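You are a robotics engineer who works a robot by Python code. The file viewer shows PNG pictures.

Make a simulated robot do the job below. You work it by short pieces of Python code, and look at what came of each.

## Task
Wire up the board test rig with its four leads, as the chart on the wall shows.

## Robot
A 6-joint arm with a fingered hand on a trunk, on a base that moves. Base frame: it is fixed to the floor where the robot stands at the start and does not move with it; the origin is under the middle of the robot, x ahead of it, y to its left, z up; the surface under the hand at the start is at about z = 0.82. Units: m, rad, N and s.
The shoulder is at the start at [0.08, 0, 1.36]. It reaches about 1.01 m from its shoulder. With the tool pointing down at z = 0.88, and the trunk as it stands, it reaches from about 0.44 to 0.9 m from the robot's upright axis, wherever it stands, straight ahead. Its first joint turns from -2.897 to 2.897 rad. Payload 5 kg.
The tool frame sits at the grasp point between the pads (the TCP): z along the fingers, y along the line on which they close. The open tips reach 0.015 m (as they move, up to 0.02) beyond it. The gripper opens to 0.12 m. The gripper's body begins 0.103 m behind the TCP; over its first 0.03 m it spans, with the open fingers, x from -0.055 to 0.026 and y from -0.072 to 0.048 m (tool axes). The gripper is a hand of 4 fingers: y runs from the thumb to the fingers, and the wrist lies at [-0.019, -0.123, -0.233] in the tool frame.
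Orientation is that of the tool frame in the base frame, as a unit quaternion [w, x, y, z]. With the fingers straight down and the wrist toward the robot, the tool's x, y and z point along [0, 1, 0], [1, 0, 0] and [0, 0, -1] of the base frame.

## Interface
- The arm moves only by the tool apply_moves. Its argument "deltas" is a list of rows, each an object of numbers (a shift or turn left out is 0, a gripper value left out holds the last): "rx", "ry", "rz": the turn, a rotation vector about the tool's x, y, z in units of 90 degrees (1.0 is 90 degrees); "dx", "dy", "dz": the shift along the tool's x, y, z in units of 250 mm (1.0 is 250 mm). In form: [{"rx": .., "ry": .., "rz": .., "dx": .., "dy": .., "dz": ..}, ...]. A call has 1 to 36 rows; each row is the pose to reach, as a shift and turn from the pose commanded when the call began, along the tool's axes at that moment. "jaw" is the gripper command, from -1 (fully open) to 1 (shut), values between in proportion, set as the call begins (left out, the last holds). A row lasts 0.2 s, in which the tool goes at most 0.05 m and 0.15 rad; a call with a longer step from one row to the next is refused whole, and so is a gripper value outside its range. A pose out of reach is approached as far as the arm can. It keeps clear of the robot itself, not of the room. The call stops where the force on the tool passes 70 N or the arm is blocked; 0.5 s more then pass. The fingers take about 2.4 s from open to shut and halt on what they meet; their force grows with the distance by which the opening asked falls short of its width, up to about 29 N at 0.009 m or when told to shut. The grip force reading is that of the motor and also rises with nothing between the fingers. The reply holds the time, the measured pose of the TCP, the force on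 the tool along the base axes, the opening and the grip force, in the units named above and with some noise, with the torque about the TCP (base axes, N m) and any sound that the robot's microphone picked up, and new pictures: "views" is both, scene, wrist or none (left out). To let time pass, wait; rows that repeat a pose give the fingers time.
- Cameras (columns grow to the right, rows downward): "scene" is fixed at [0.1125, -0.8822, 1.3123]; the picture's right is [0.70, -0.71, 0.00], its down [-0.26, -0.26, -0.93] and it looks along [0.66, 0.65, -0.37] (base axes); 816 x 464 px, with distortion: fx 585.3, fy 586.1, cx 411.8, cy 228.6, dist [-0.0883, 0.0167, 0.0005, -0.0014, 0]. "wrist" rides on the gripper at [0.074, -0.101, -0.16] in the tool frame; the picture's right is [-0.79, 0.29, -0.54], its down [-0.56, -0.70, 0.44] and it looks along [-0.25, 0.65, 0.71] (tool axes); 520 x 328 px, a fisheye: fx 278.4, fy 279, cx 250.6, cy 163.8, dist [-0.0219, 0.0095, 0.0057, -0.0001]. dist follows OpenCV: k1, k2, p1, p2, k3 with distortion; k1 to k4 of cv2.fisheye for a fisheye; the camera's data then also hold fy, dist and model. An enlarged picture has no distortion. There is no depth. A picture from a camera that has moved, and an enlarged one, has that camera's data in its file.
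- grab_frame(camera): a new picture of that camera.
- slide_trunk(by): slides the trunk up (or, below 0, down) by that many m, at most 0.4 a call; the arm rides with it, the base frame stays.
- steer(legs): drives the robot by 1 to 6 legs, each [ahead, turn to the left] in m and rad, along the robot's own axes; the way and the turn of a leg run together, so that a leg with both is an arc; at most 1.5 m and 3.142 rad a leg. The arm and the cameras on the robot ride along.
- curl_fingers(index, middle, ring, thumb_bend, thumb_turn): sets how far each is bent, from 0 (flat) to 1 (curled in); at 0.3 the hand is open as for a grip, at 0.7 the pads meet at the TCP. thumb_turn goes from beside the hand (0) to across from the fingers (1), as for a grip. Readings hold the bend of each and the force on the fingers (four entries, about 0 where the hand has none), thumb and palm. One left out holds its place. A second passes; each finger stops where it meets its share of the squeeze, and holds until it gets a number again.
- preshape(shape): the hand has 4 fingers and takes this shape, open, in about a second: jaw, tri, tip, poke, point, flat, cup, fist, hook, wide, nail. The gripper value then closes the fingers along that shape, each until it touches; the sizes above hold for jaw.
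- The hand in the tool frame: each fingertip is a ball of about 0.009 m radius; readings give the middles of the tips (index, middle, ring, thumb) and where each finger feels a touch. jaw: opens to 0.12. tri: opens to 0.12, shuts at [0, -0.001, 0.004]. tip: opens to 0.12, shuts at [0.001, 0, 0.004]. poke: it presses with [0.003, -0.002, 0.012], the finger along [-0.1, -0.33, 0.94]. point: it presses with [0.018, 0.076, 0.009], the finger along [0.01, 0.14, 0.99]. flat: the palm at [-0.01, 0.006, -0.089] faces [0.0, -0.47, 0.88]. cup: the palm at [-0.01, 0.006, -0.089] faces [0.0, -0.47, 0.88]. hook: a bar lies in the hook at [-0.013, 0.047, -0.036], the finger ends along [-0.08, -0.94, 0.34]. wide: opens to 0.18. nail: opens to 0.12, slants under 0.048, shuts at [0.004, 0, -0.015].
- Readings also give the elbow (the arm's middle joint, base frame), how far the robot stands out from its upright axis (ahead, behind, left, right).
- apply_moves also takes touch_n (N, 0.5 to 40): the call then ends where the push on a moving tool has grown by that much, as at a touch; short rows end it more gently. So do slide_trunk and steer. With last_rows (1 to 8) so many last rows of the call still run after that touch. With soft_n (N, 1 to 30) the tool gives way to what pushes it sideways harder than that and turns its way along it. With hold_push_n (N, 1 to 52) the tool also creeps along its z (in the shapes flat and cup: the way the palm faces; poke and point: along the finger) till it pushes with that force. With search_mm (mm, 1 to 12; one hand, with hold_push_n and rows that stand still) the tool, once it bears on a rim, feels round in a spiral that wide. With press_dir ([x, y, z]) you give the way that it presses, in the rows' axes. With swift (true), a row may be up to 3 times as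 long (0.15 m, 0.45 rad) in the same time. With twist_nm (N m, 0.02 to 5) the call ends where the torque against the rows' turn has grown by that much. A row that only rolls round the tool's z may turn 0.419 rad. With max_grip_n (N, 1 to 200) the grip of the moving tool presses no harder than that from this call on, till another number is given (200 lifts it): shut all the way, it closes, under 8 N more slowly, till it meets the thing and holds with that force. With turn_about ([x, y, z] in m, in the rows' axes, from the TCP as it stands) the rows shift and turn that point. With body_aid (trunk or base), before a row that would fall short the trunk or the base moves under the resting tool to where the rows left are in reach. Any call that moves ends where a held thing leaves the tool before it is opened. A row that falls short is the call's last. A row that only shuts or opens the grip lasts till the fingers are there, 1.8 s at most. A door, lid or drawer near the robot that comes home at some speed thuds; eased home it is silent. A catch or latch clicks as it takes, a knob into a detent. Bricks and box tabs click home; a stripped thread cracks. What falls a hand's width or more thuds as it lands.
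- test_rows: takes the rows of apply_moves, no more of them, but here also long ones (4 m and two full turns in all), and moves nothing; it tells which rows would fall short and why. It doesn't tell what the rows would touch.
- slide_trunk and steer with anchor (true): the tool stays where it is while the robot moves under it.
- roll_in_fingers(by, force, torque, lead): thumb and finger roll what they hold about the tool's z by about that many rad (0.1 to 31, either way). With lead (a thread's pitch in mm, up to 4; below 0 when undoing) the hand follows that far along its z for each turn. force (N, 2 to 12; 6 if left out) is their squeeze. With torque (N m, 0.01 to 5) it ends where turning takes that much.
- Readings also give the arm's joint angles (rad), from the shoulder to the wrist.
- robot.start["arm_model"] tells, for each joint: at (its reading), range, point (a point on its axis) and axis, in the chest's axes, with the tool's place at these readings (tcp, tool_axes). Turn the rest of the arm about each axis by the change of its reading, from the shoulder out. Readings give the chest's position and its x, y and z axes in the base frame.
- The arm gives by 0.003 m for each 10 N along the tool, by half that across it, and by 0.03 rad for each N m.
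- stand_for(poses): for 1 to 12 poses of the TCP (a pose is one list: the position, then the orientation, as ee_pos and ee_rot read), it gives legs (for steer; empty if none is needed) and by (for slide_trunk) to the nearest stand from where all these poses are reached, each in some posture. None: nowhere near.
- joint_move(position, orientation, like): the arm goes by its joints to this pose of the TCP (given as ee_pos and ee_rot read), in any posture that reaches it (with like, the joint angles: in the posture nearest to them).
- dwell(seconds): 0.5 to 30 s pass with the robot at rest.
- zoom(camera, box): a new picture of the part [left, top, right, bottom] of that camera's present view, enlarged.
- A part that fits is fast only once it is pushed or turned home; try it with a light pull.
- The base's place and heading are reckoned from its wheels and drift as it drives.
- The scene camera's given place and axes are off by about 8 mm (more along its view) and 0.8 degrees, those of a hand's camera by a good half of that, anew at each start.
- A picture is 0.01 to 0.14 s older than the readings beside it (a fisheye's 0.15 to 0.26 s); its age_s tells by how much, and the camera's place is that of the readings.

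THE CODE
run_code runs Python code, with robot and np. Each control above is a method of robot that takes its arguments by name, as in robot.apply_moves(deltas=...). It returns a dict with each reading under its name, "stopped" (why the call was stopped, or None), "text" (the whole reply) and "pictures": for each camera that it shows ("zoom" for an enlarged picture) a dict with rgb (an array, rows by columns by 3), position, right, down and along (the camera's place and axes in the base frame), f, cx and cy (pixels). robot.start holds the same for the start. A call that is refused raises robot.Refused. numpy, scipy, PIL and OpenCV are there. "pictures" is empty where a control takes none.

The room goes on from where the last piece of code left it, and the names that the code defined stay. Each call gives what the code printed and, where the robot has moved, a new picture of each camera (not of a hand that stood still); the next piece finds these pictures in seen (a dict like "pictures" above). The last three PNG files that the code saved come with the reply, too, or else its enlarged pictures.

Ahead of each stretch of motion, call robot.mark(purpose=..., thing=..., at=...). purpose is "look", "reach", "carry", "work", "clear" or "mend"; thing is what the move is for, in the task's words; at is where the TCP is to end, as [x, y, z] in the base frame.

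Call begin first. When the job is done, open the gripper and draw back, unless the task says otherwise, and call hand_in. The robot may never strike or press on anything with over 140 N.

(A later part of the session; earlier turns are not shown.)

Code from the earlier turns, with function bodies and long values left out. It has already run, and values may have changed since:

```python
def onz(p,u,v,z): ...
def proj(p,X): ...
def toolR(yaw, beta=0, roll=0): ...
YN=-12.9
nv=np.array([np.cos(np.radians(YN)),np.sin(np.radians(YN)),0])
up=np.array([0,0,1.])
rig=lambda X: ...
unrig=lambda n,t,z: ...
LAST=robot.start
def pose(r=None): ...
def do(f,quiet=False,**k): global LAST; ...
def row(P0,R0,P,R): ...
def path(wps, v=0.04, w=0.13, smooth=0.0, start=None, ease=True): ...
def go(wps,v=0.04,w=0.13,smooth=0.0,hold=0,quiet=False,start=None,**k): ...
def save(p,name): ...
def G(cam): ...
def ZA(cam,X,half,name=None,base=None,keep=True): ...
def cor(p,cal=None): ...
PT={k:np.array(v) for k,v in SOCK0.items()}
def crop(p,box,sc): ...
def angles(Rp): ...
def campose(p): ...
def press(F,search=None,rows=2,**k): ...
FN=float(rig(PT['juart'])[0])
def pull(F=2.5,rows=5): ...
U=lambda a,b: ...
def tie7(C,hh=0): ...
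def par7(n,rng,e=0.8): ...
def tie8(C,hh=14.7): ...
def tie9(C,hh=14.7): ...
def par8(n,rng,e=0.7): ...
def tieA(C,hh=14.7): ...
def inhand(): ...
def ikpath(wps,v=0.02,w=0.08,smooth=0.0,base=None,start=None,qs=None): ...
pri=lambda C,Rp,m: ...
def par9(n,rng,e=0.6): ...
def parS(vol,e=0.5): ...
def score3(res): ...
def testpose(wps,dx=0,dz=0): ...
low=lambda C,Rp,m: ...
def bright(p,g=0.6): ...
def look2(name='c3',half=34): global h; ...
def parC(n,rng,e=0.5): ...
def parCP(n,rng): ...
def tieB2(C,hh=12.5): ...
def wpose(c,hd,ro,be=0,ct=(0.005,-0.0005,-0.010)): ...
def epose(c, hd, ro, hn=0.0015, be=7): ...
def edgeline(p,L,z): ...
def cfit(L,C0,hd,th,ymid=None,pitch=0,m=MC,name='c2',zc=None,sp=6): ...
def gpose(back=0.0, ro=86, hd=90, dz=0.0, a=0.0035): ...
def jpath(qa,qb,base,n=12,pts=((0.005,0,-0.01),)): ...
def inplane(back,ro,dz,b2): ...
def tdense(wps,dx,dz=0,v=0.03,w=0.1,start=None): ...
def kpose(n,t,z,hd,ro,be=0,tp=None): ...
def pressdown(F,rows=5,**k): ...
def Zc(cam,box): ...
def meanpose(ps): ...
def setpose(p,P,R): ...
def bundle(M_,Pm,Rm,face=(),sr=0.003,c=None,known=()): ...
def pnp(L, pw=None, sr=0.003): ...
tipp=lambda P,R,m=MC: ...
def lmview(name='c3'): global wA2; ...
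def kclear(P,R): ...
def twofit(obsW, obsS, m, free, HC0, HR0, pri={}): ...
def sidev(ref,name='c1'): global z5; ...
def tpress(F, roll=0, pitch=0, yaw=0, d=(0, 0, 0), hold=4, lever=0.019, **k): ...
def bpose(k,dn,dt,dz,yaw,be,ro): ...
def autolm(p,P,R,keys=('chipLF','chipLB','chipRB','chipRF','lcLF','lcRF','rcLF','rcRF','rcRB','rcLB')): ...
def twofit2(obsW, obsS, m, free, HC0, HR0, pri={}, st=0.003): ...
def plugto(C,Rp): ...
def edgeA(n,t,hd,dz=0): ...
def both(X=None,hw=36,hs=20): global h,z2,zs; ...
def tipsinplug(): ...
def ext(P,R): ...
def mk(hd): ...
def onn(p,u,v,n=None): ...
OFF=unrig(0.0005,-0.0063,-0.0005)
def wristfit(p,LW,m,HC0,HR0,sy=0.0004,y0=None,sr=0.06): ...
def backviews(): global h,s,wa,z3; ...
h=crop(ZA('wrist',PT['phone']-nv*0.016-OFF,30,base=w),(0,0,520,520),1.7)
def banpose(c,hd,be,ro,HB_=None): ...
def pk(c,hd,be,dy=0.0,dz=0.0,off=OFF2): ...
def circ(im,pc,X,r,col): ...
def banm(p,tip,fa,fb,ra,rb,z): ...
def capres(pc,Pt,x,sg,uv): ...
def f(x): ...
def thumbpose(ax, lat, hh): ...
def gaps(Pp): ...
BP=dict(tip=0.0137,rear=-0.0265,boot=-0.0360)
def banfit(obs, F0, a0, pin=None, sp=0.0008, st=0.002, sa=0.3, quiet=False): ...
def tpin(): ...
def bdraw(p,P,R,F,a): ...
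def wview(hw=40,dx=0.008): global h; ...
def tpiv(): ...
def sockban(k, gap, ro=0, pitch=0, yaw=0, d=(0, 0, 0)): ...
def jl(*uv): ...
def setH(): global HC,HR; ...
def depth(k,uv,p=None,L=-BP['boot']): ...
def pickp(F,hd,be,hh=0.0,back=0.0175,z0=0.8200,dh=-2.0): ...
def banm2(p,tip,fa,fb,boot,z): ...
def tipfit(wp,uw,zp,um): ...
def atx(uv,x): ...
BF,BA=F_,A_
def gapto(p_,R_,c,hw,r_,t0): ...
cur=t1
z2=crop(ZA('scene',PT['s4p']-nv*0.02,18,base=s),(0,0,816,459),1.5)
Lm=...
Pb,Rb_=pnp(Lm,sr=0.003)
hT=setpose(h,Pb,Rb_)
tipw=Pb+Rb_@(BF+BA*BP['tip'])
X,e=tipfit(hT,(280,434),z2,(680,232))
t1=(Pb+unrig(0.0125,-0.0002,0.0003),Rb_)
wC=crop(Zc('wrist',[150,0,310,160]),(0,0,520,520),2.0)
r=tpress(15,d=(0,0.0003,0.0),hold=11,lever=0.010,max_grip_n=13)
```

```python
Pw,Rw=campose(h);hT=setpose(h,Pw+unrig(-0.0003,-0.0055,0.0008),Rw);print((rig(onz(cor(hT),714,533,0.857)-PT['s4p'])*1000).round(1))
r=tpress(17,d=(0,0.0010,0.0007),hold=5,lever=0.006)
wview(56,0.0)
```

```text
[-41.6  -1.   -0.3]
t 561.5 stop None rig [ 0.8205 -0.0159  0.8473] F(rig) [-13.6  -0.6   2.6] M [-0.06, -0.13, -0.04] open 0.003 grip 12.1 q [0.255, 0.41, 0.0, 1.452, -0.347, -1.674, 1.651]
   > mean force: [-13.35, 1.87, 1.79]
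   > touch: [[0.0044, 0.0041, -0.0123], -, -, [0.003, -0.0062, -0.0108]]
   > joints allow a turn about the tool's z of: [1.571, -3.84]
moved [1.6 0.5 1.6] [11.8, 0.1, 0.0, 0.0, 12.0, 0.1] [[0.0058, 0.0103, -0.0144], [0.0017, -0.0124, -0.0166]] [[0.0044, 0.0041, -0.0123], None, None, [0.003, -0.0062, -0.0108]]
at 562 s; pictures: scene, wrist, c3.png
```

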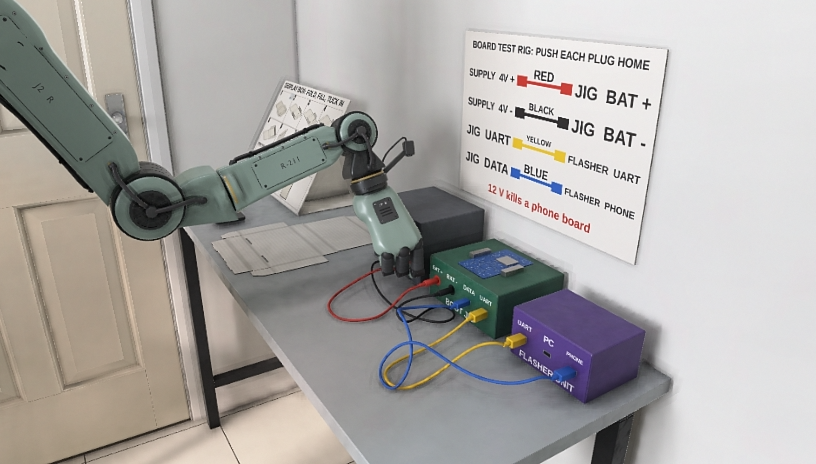

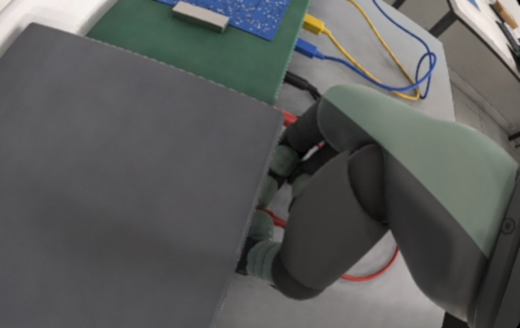

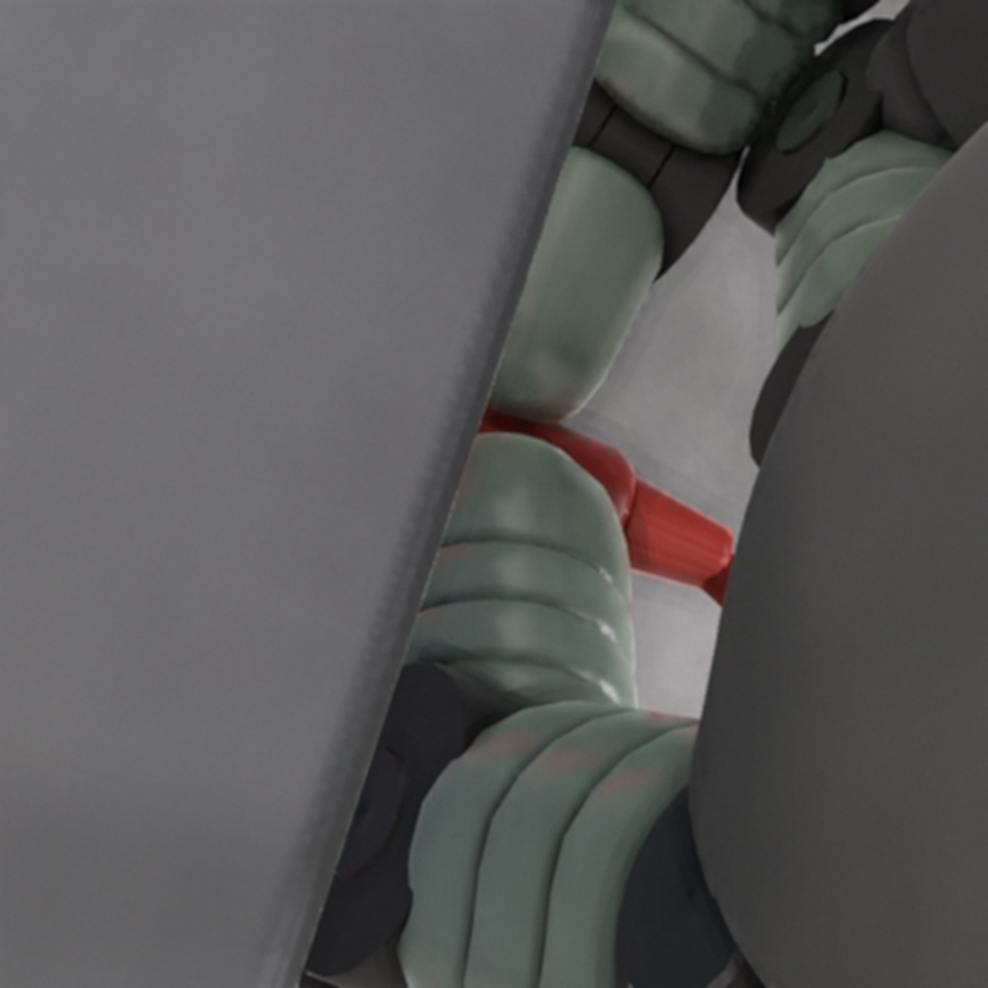

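```python
wC=crop(Zc('wrist',[160,0,320,160]),(0,0,520,520),2.0);save(wC,'c2')
s=G('scene');z2=crop(ZA('scene',PT['s4p']-nv*0.035,18,base=s),(0,0,816,459),1.5);save(z2,'c1')
hz=crop(ZA('wrist',PT['s4p']-nv*0.035-OFF,30),(0,0,520,520),1.9);save(hz,'c3')
```

```text
at 562 s; pictures: c2.png, c1.png, c3.png
```

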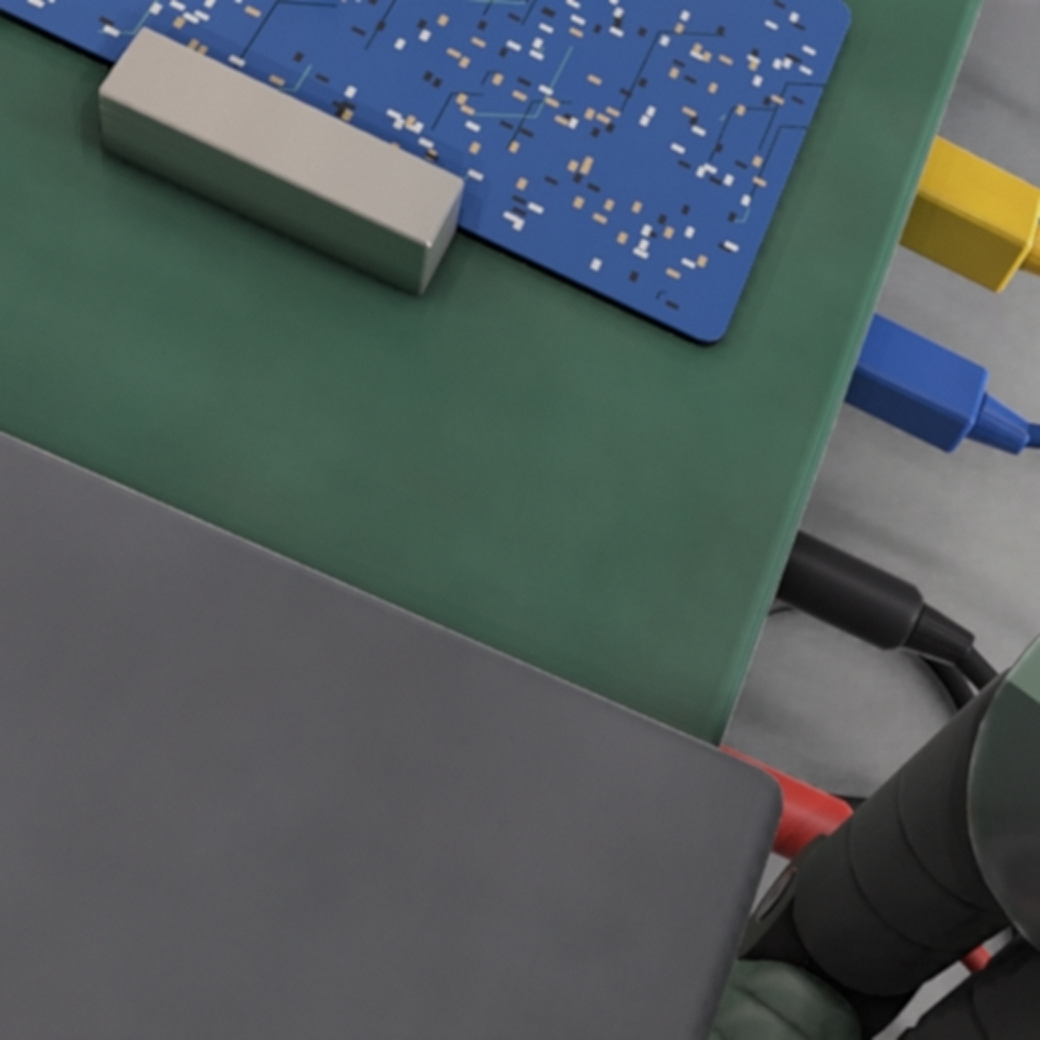

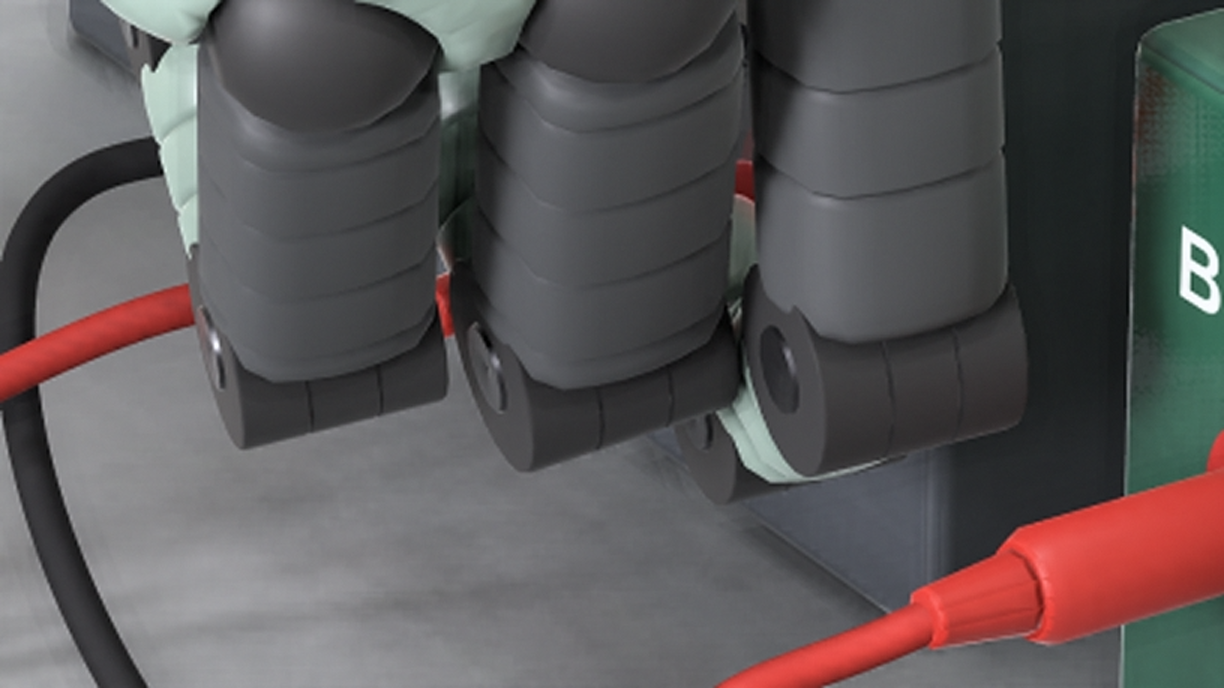

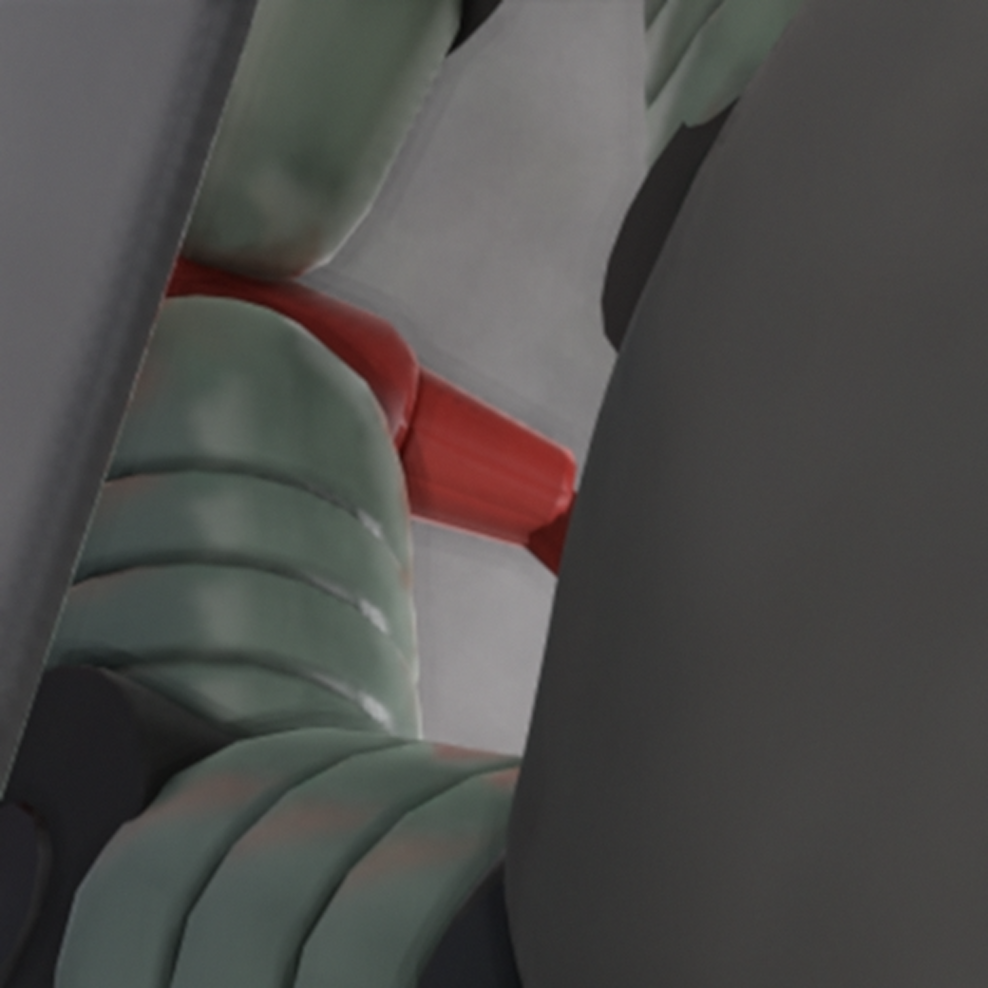

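```python
Lm=[('lcLF',wC,(428,245)),('lcRF',wC,(463,182)),('bLT',wC,(970,419)),('bRT',wC,(987,370))]
Pb,Rb_=pnp(Lm,sr=0.003);print(rig(Pb),angles(Rb_))
hT=setpose(hz,Pb,Rb_)
for z in (0.8573,0.856,0.855,0.854): print(z,(rig(onz(cor(hT),553,502,z)-PT['s4p'])*1000).round(1))
for g in (0.003,0.004,0.005):
    for dz in (0,-0.002): print(g,dz,proj(cor(z2),PT['s4p']-nv*(0.036+g)+up*dz),proj(cor(z2),PT['s4p']-nv*(0.036+g)+up*(dz+0.003)))
pv=Pb+Rb_@tpiv();print('pivot',(rig(pv-PT['s4p'])*1000).round(1),tpiv())
print(LAST['text'][:600])
```

```text
off(rig) mm [ 0.16 -7.08  1.3 ] rot [ 0.18 -0.12 -0.08] sd [0.34 0.66 0.71] res [ 0.6  0.1 -0.3 -1.   1.  -0.1 -1.4  0.9]
[ 0.8208 -0.0226  0.8473] yaw(rig) -8.2 pitch 12.8 left side up -18.3
0.8573 [-41.   -0.4   0. ]
0.856 [-41.5  -0.7  -1.3]
0.855 [-41.8  -0.9  -2.3]
0.854 [-42.1  -1.2  -3.3]
0.003 0 [439.2215 293.4572] [439.1801 264.5811]
0.003 -0.002 [439.2491 312.6743] [439.2077 283.8386]
0.004 0 [430.101  295.8485] [430.0499 266.9611]
0.004 -0.002 [430.135  315.0731] [430.084  286.2261]
0.005 0 [420.9717 298.2421] [420.911  269.3433]
0.005 -0.002 [421.0121 317.4743] [420.9515 288.616 ]
pivot [-17.4  -0.   -0.1] [ 0.0036 -0.001  -0.0095]
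clock: 561.5
ee_pos: [0.7962, -0.1987, 0.8473]
ee_rot: [-0.137, 0.968, -0.161, 0.136]
contact_force: [-13.4, 2.5, 2.6]
mean force: [-13.35, 1.87, 1.79]
moment: [-0.06, -0.13, -0.04]
opening: 0.003
grip_force: 12.1
shape: nail
bend: [0.75, 1.0, 1.0, 0.48, 1.0]
finger forces: [11.8, 0.1, 0.0, 0.0, 12.0, 0.1]
fingertips: [[0.0058, 0.0103, -0.0144], [-0.0105, -0.0033, -0.0688], [-0.0334, -0.0051, -0.0777], [0.0017, -0.0124, -0.0166]]
touch: [[0.0044, 0.0041, -0.0123], -, -, [0.003, -0.0062, -0.0108]]
joint angles: [0.255, 0.41, 0.0, 1.452, -0.347, -1.674, 1.651]
elbow: [0.418, -0.0506, 1.035]
join
at 562 s; pictures: none, as the robot has not moved
```

```python
BA=np.array([np.cos(np.radians(12)),-np.sin(np.radians(3.5)),np.sin(np.radians(12))]);BA/=np.linalg.norm(BA)
BF=np.array([0.004,-0.0016,-0.0148])+BA*0.0185
tg=sockban('s4p',0.0053-0.0137,-21,0,0,(0,0,-0.0003));print(rig(tg[0]),angles(tg[1]))
p_,R_=tg;print('thumb',[gapto(p_,R_,np.array([0,y,-0.025]),0.011,10.5,0.013) for y in (-0.038,-0.042)],'mid',gapto(p_,R_,np.array([0.001,-0.032,-0.021]),0.004,10.5,0.013),'iPIP',[gapto(p_,R_,np.array([0.008,y,-0.043]),0.01,9.5,-0.104) for y in (0.048,0.053)])
robot.mark(purpose='mend',thing='red plug in SUPPLY 4V+, deeper grip after the pinch crept',at=[float(x) for x in tg[0]-OFF])
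P,R=pose()
r=do(robot.apply_moves,deltas=[row(P,R,P-nv*0.002,R)]*3,jaw=0.77);print(r['finger forces'],r['fingertips'][::3])
wC=crop(Zc('wrist',[160,0,320,160]),(0,0,520,520),2.0);save(wC,'c2')
hz=crop(ZA('wrist',PT['s4p']-nv*0.030-OFF,40),(0,0,520,520),1.9);save(hz,'c3')
```

```text
[ 0.8147 -0.0208  0.8421] yaw(rig) -7.6 pitch 9.9 left side up -21.0
thumb [np.float64(4.4), np.float64(5.2)] mid 2.7 iPIP [np.float64(9.0), np.float64(4.1)]
t 562.6 stop None rig [ 0.8244 -0.0142  0.8454] F(rig) [ 0.8 -0.1 -0.9] M [-0.01, 0.02, 0.03] open 0.0126 grip 0.0 q [0.253, 0.414, 0.0, 1.45, -0.347, -1.67, 1.651]
   > mean force: [-1.99, -0.83, 1.03]
   > joints allow a turn about the tool's z of: [1.571, -3.84]
[0.0, 0.0, 0.0, 0.0, 0.0, 0.1] [[0.0061, 0.0149, -0.0152], [0.0016, -0.0179, -0.0175]]
at 563 s; pictures: scene, wrist, c2.png, c3.png
```

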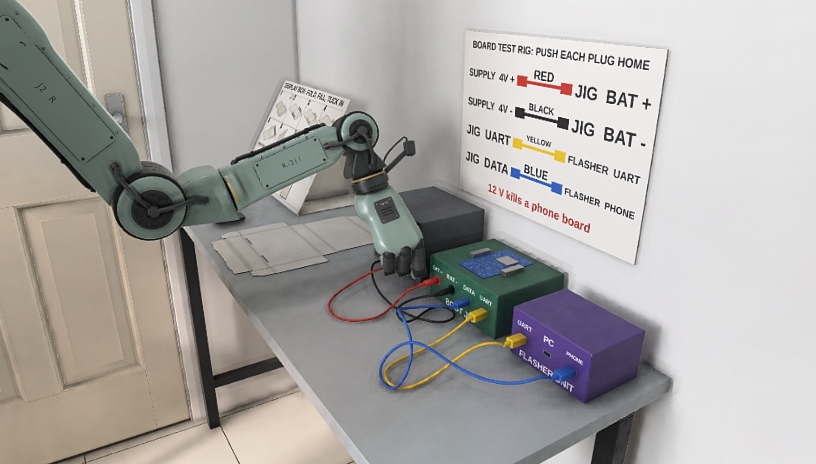

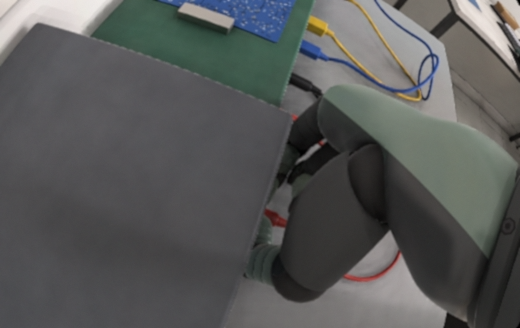

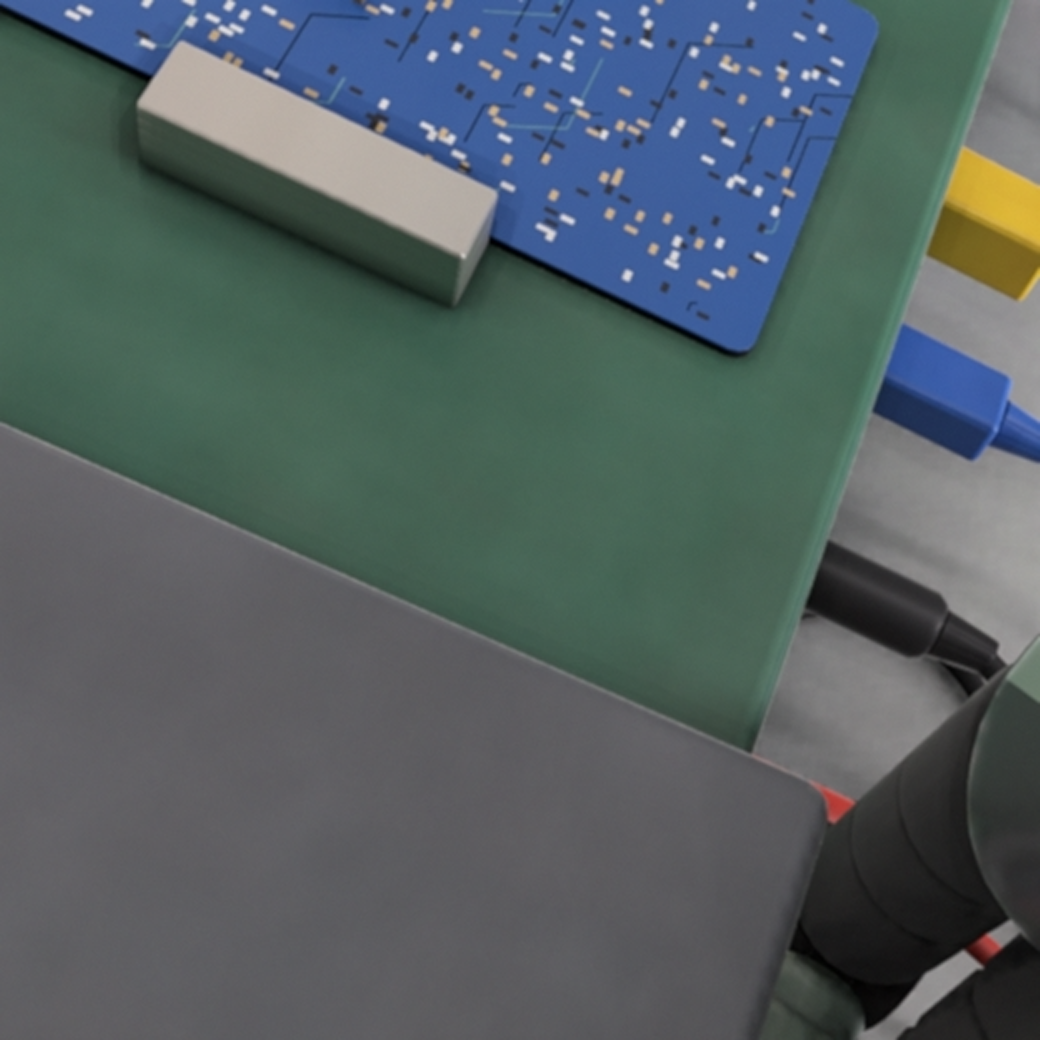

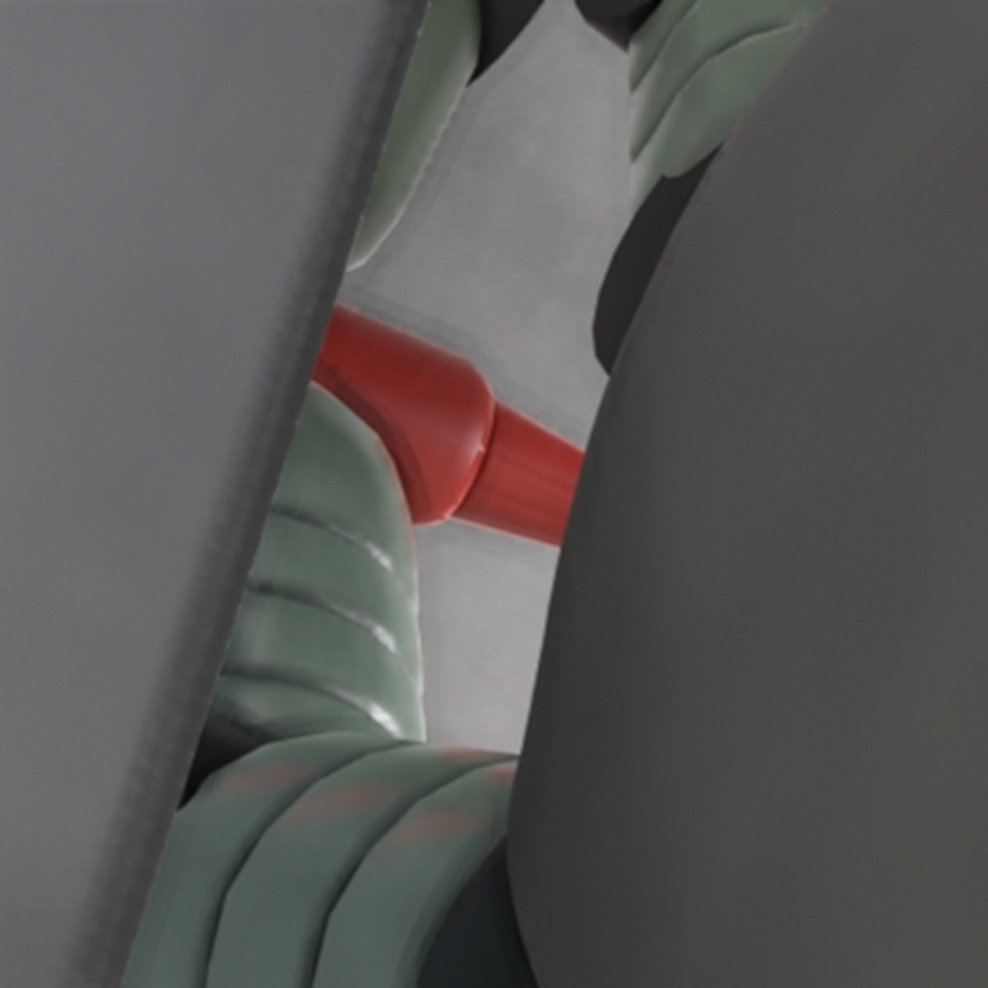

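```python
Lm=[('lcLF',wC,(463,257)),('lcRF',wC,(496,194)),('bLT',wC,(993,427)),('bRT',wC,(1009,379))]
Pb,Rb_=pnp(Lm,sr=0.003);print(rig(Pb),angles(Rb_))
hT=setpose(hz,Pb,Rb_);Xr=onz(cor(hT),471,459,0.857);print('rear',(rig(Xr-PT['s4p'])*1000).round(1))
r=go([tg],v=0.004,w=0.03,start=(Pb,Rb_),touch_n=2.5,hold=1)
wC=crop(Zc('wrist',[160,0,320,160]),(0,0,520,520),2.0);save(wC,'c2')
hz=crop(ZA('wrist',PT['s4p']-nv*0.026-OFF,44),(0,0,520,520),1.9);save(hz,'c3')
```

```text
off(rig) mm [-0.43 -6.65  2.12] rot [ 0.19 -0.14 -0.1 ] sd [0.34 0.68 0.72] res [ 0.3 -0.1  0.  -0.9  0.7  0.2 -1.1  0.7]
[ 0.8245 -0.0214  0.8478] yaw(rig) -8.0 pitch 13.0 left side up -18.3
rear [-32.1  -0.   -0.3]
t 564.0 stop None rig [ 0.8141 -0.0143  0.8405] F(rig) [ 0.2  0.2 -0.6] M [0.0, -0.02, 0.0] open 0.0144 grip 0.0 q [0.279, 0.419, 0.0, 1.438, -0.293, -1.705, 1.613]
   > touch: [-, -, -, [0.0044, -0.0081, -0.0174]]
   > joints allow a turn about the tool's z of: [1.571, -3.491]
at 564 s; pictures: scene, wrist, c2.png, c3.png
```

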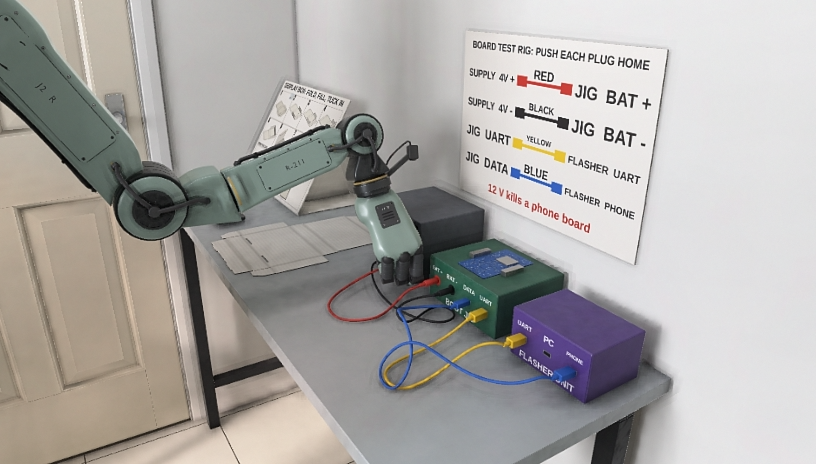

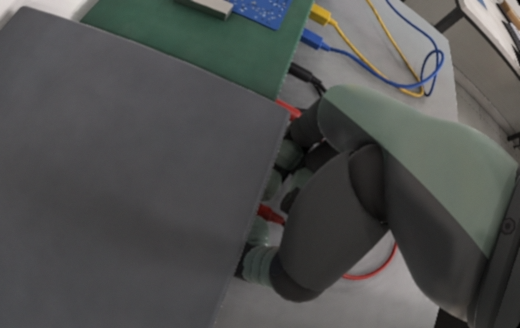

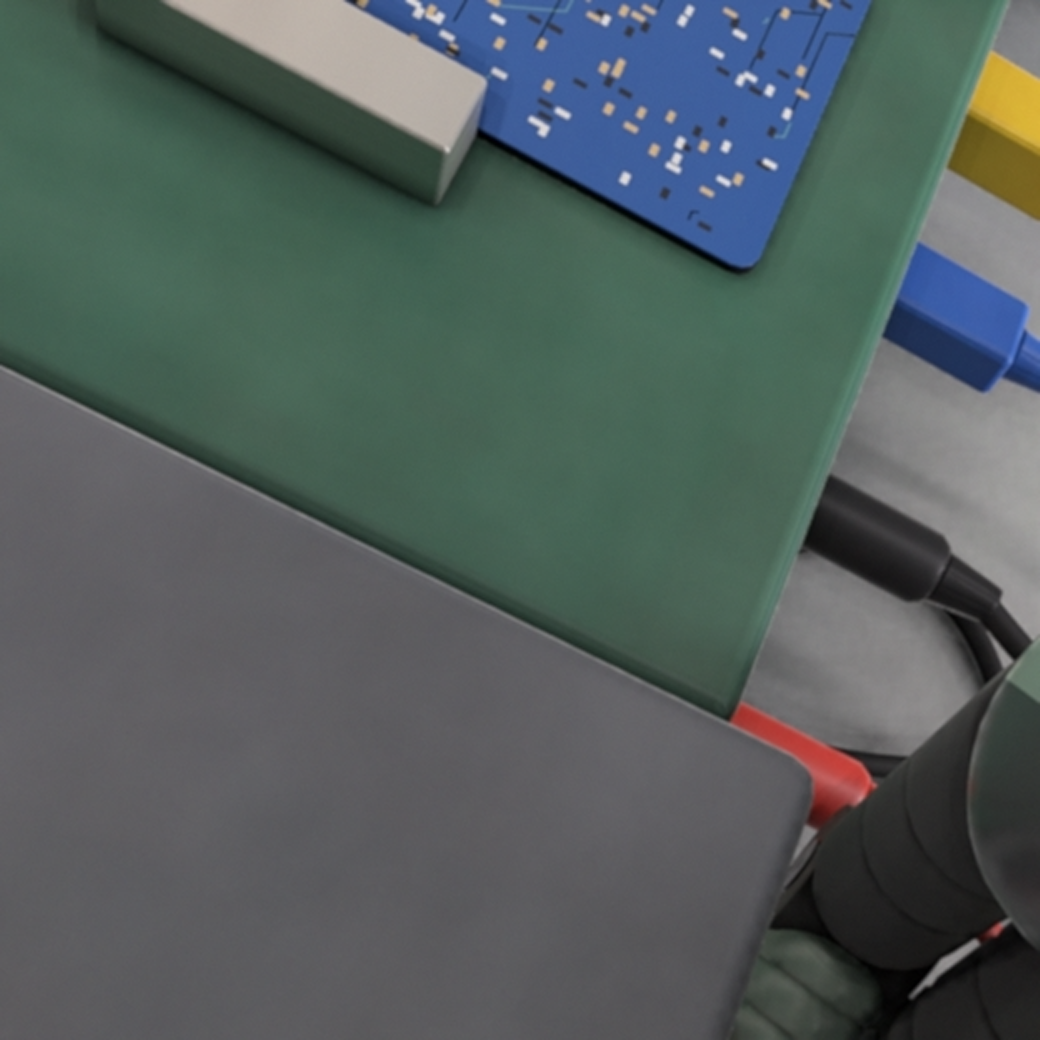

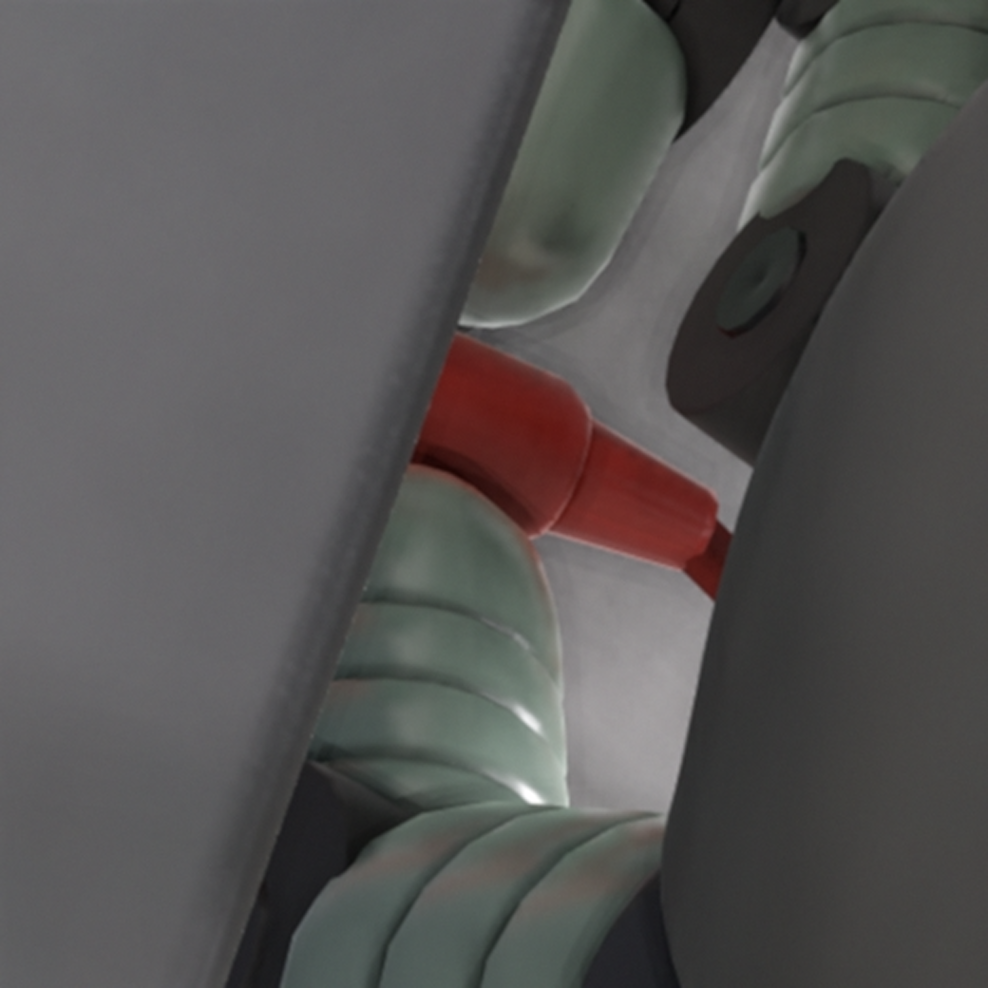

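```python
P,R=pose()
r=do(robot.apply_moves,deltas=[row(P,R,P+R@[0,-0.0006,-0.001],R)]*7,jaw=1,max_grip_n=13)
print(r['fingertips'][::3],r['finger forces'],tpiv(),rig(np.array(r['mean force'])) if 'mean force' in r else None)
```

```text
t 565.8 stop None rig [ 0.8162 -0.0153  0.8404] F(rig) [0.9 0.3 0.6] M [-0.01, 0.03, -0.02] open 0.0059 grip 13.1 q [0.279, 0.421, 0.0, 1.44, -0.293, -1.709, 1.613]
   > mean force: [-0.02, 0.24, 0.02]
   > touch: [[0.0042, 0.0027, -0.017], -, -, [0.0034, -0.007, -0.0169]]
   > joints allow a turn about the tool's z of: [1.571, -3.491]
[[0.0049, 0.0084, -0.0154], [0.0025, -0.015, -0.0168]] [10.1, 0.0, 0.0, 0.0, 10.3, 0.1] [ 0.0038 -0.0022 -0.0174] [-0.0731  0.2295  0.02  ]
at 566 s; pictures: scene, wrist
```

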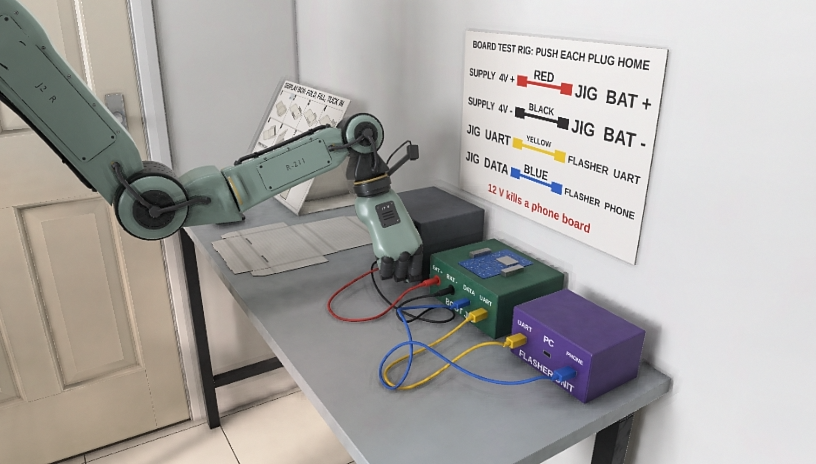

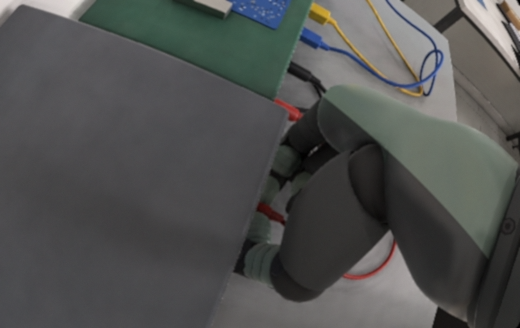

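```python
robot.mark(purpose='work',thing='red plug home in SUPPLY 4V+',at=[float(x) for x in pose()[0]+nv*0.006])
r=press(16,rows=10);print(rig(np.array(r['mean force'])))
wview(56,0.0)
```

```text
t 567.9 stop None rig [ 0.8224 -0.0136  0.8402] F(rig) [-13.2   0.8   0.5] M [-0.03, -0.21, -0.1] open 0.0054 grip 13.4 q [0.278, 0.445, 0.0, 1.398, -0.293, -1.693, 1.62]
   > mean force: [-9.81, 2.53, 0.09]
   > touch: [[0.0049, 0.0029, -0.0167], -, -, [0.0026, -0.0066, -0.0173]]
   > joints allow a turn about the tool's z of: [1.222, -3.316]
   > heard: snap
moved [ 6.2  1.6 -0.2] [10.2, 0.0, 0.0, 0.2, 10.9, 0.0] [[0.0049, 0.01, -0.0145], [0.0011, -0.0137, -0.0186]]
[-10.1272   0.2761   0.09  ]
at 568 s; pictures: scene, wrist, c3.png
```

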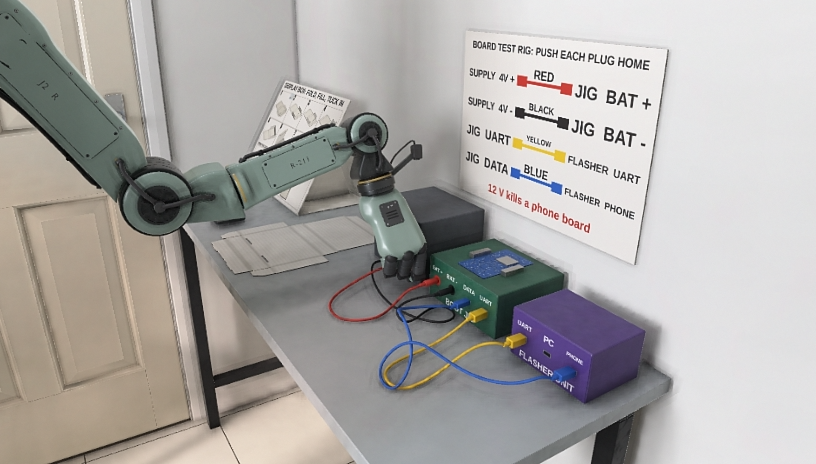

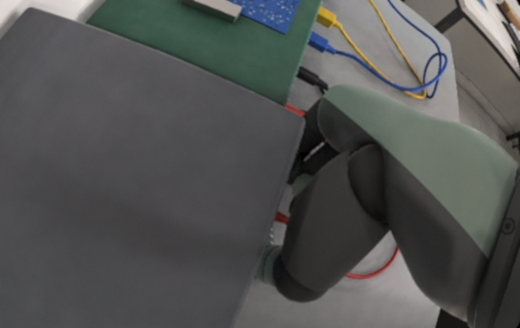

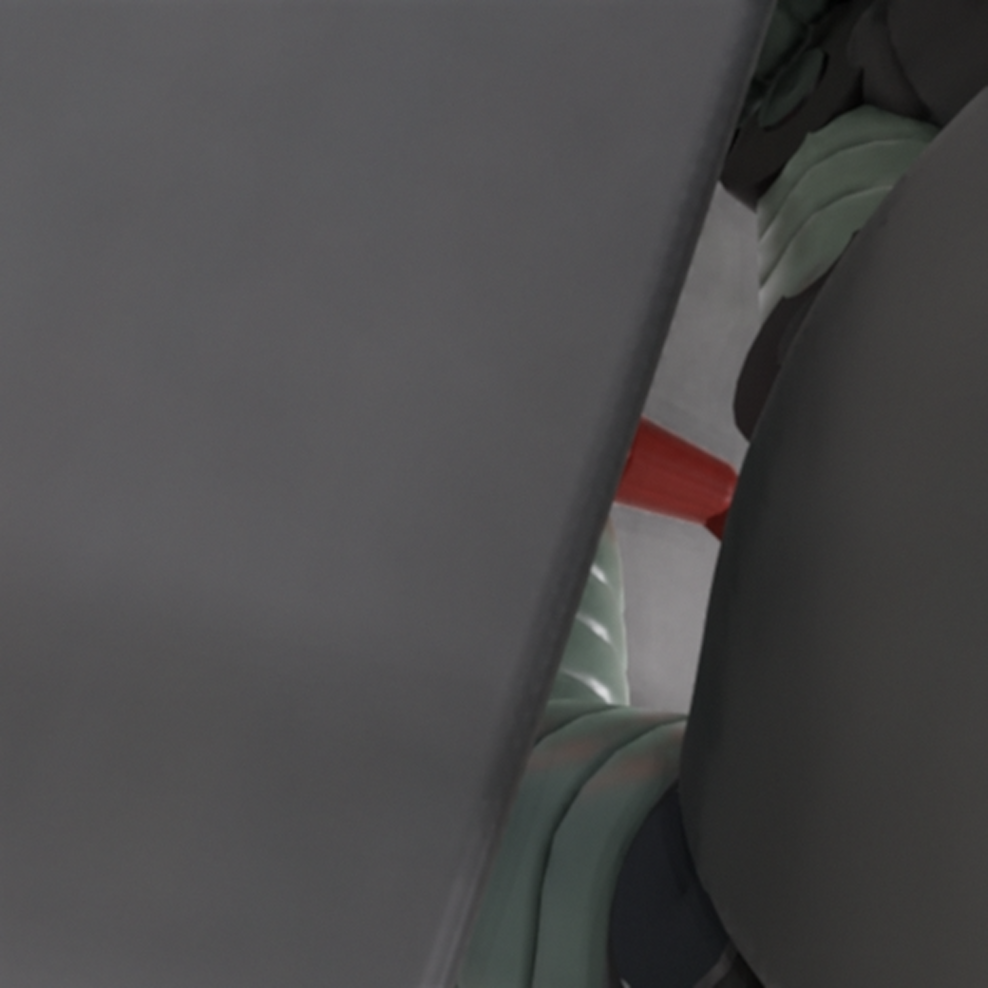

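```python
r=pull(2.5,rows=8)
wview(56,0.0)
```

```text
t 569.7 stop None rig [ 0.8205 -0.0128  0.8411] F(rig) [ 2.5  0.1 -0.1] M [0.02, 0.06, 0.02] open 0.0054 grip 12.9 q [0.278, 0.431, 0.0, 1.422, -0.293, -1.702, 1.613]
   > mean force: [1.17, 0.53, -0.31]
   > touch: [[0.0049, 0.0034, -0.0163], -, -, [0.0042, -0.0066, -0.0171]]
   > joints allow a turn about the tool's z of: [1.396, -3.491]
moved [-1.9  0.9  0.9] [[0.005, 0.0078, -0.0157], [0.0042, -0.0156, -0.0169]]
at 570 s; pictures: scene, wrist, c3.png
```

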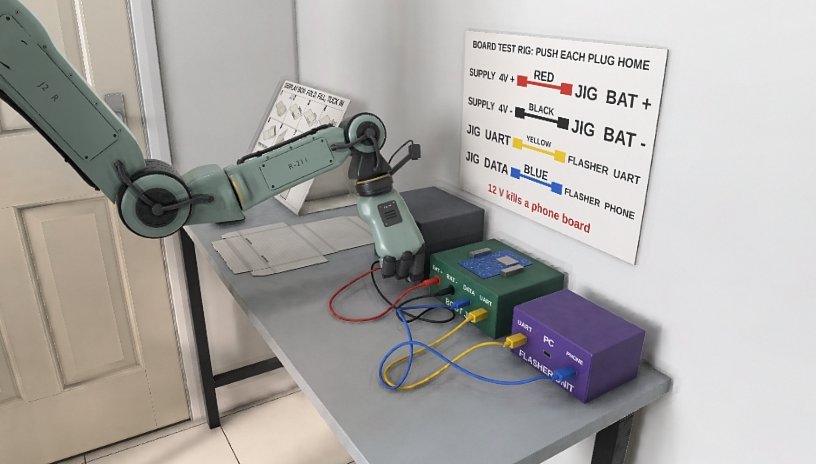

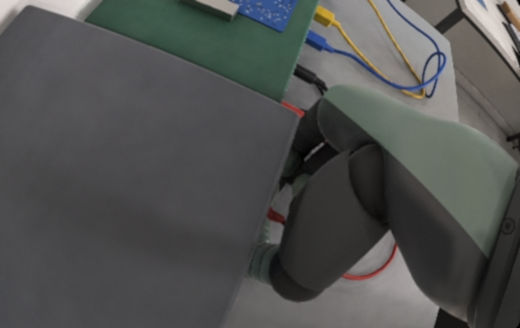

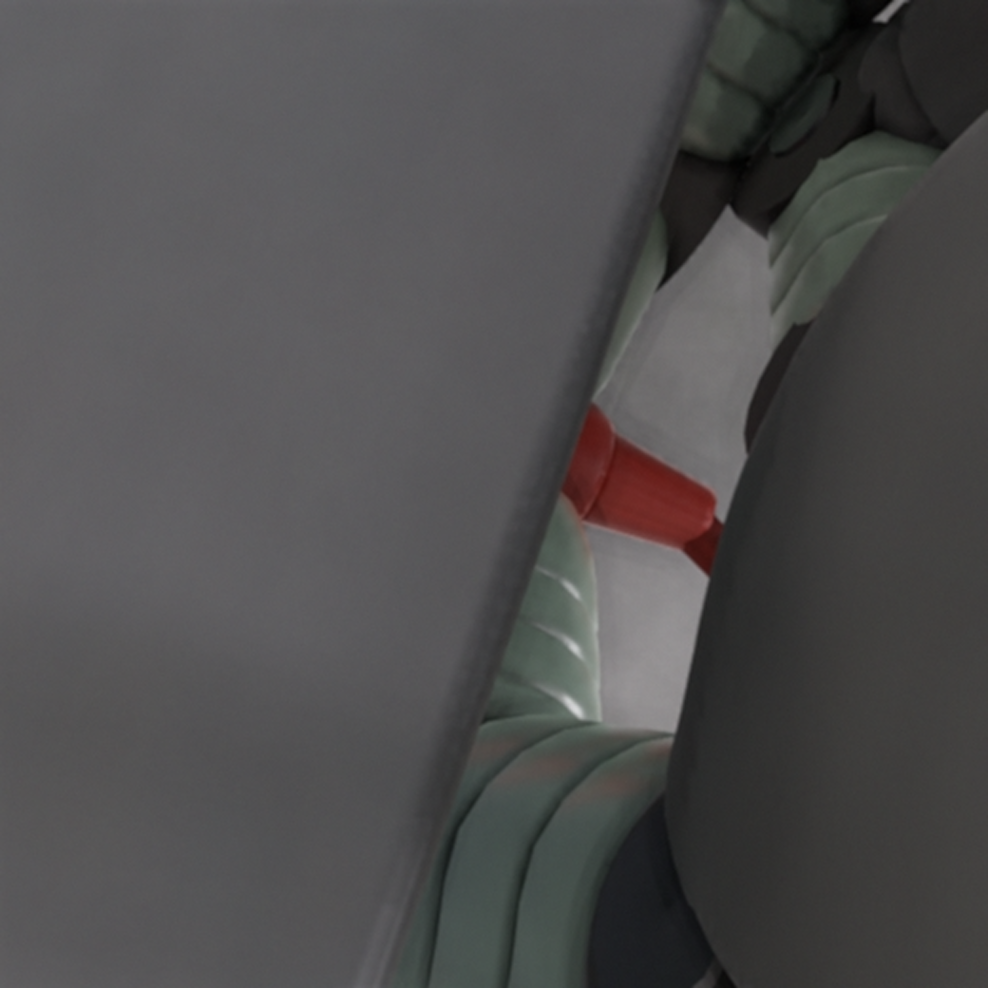

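```python
P,R=pose()
W=[(P+unrig(-0.004,-0.008,0.028),R),(P+unrig(-0.03,-0.006,0.062),toolR(YN-4,14,12)),(unrig(0.70,0.03,0.975),toolR(YN+25,16,0))]
ikpath(W,v=0.025,w=0.08,smooth=0.7)
pl=path(W,0.025,0.08,0.7,None);t_=robot.test_rows(deltas=[row(P,R,p_,R_) for p_,R_ in pl])['text'][:100];print(t_)
if 'every' in t_:
    r=press(4,rows=4)
    robot.mark(purpose='clear',thing='red plug in SUPPLY 4V+',at=[float(x) for x in W[-1][0]])
    r=do(robot.apply_moves,deltas=[{}]*3,jaw=0.75);print(r['finger forces'],r['fingertips'][::3])
    P,R=pose();W[0]=(P+unrig(-0.004,-0.008,0.028),R)
    r=go(W[:2],v=0.012,w=0.06,smooth=0.6,touch_n=4)
    if not r['stopped']:
        r=go(W[2:],v=0.02,w=0.08,hold=3,jaw=-1,start=W[1]);cur=W[-1]
    s=G('scene')
    z4=crop(ZA('scene',unrig(0.825,-0.035,0.865),36,base=s),(0,0,816,459),1.6);save(z4,'c1')
    z5=crop(ZA('scene',unrig(0.825,-0.19,0.865),40,base=s),(0,0,816,459),1.6);save(z5,'c2')
    z6=crop(ZA('scene',unrig(0.825,-0.36,0.865),44,base=s),(0,0,816,459),1.6);save(z6,'c3')
```

```text
rows 12 maxerr 0.0000 qmin [ 0.08  0.11  0.    1.44 -0.56 -1.84  1.1 ] qmax [ 0.29  0.44  0.    2.21 -0.29 -1.73  1.6 ] maxstep 0.09 elbow low z,n [0.991 0.3  ]
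every row is in reach
fingertips at the last pose, as now bent (base frame): [[0.689, -0.137, 0.991]
t 570.7 stop None rig [ 0.8206 -0.0138  0.8411] F(rig) [-5.4  0.9 -0.2] M [-0.08, -0.06, -0.01] open 0.0054 grip 12.8 q [0.278, 0.438, 0.0, 1.41, -0.293, -1.698, 1.616]
   > mean force: [-2.25, 1.31, 0.16]
   > touch: [[0.005, 0.0028, -0.016], -, -, [0.0035, -0.0078, -0.0166]]
   > joints allow a turn about the tool's z of: [1.396, -3.316]
moved [ 0.1 -1.1  0. ] [10.3, 0.0, 0.0, 0.0, 11.2, 0.0] [[0.005, 0.0078, -0.0157], [0.0025, -0.0155, -0.0173]]
t 573.4 stop None rig [ 0.8203 -0.0138  0.8409] F(rig) [-0.2 -0.6 -0.3] M [0.01, -0.02, 0.03] open 0.0155 grip 0.0 q [0.278, 0.435, 0.0, 1.415, -0.293, -1.698, 1.616]
   > mean force: [-0.21, 0.18, 0.02]
   > joints allow a turn about the tool's z of: [1.396, -3.491]
[0.0, 0.1, 0.1, 0.0, 0.1, 0.1] [[0.0055, 0.0172, -0.0148], [0.0032, -0.0172, -0.0162]]
t 576.6 stop None rig [ 0.791  -0.0192  0.9041] F(rig) [ 0.1 -0.3  0.1] M [0.0, -0.01, 0.02] open 0.0155 grip 0.1 q [0.215, 0.37, 0.0, 1.672, -0.471, -1.834, 1.581]
   > joints allow a turn about the tool's z of: [0.349, -3.665]
t 579.1 stop None rig [0.7017 0.0287 0.9759] F(rig) [-0.2  0.7 -0.3] M [-0.01, -0.02, 0.02] open 0.1085 grip 0.1 q [0.079, 0.112, 0.0, 2.206, -0.559, -1.813, 1.096]
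   > mean force: [-0.57, -0.26, 0.29]
   > joints allow a turn about the tool's z of: [0.175, -2.618]
at 582 s; pictures: scene, wrist, c1.png, c2.png, c3.png
```

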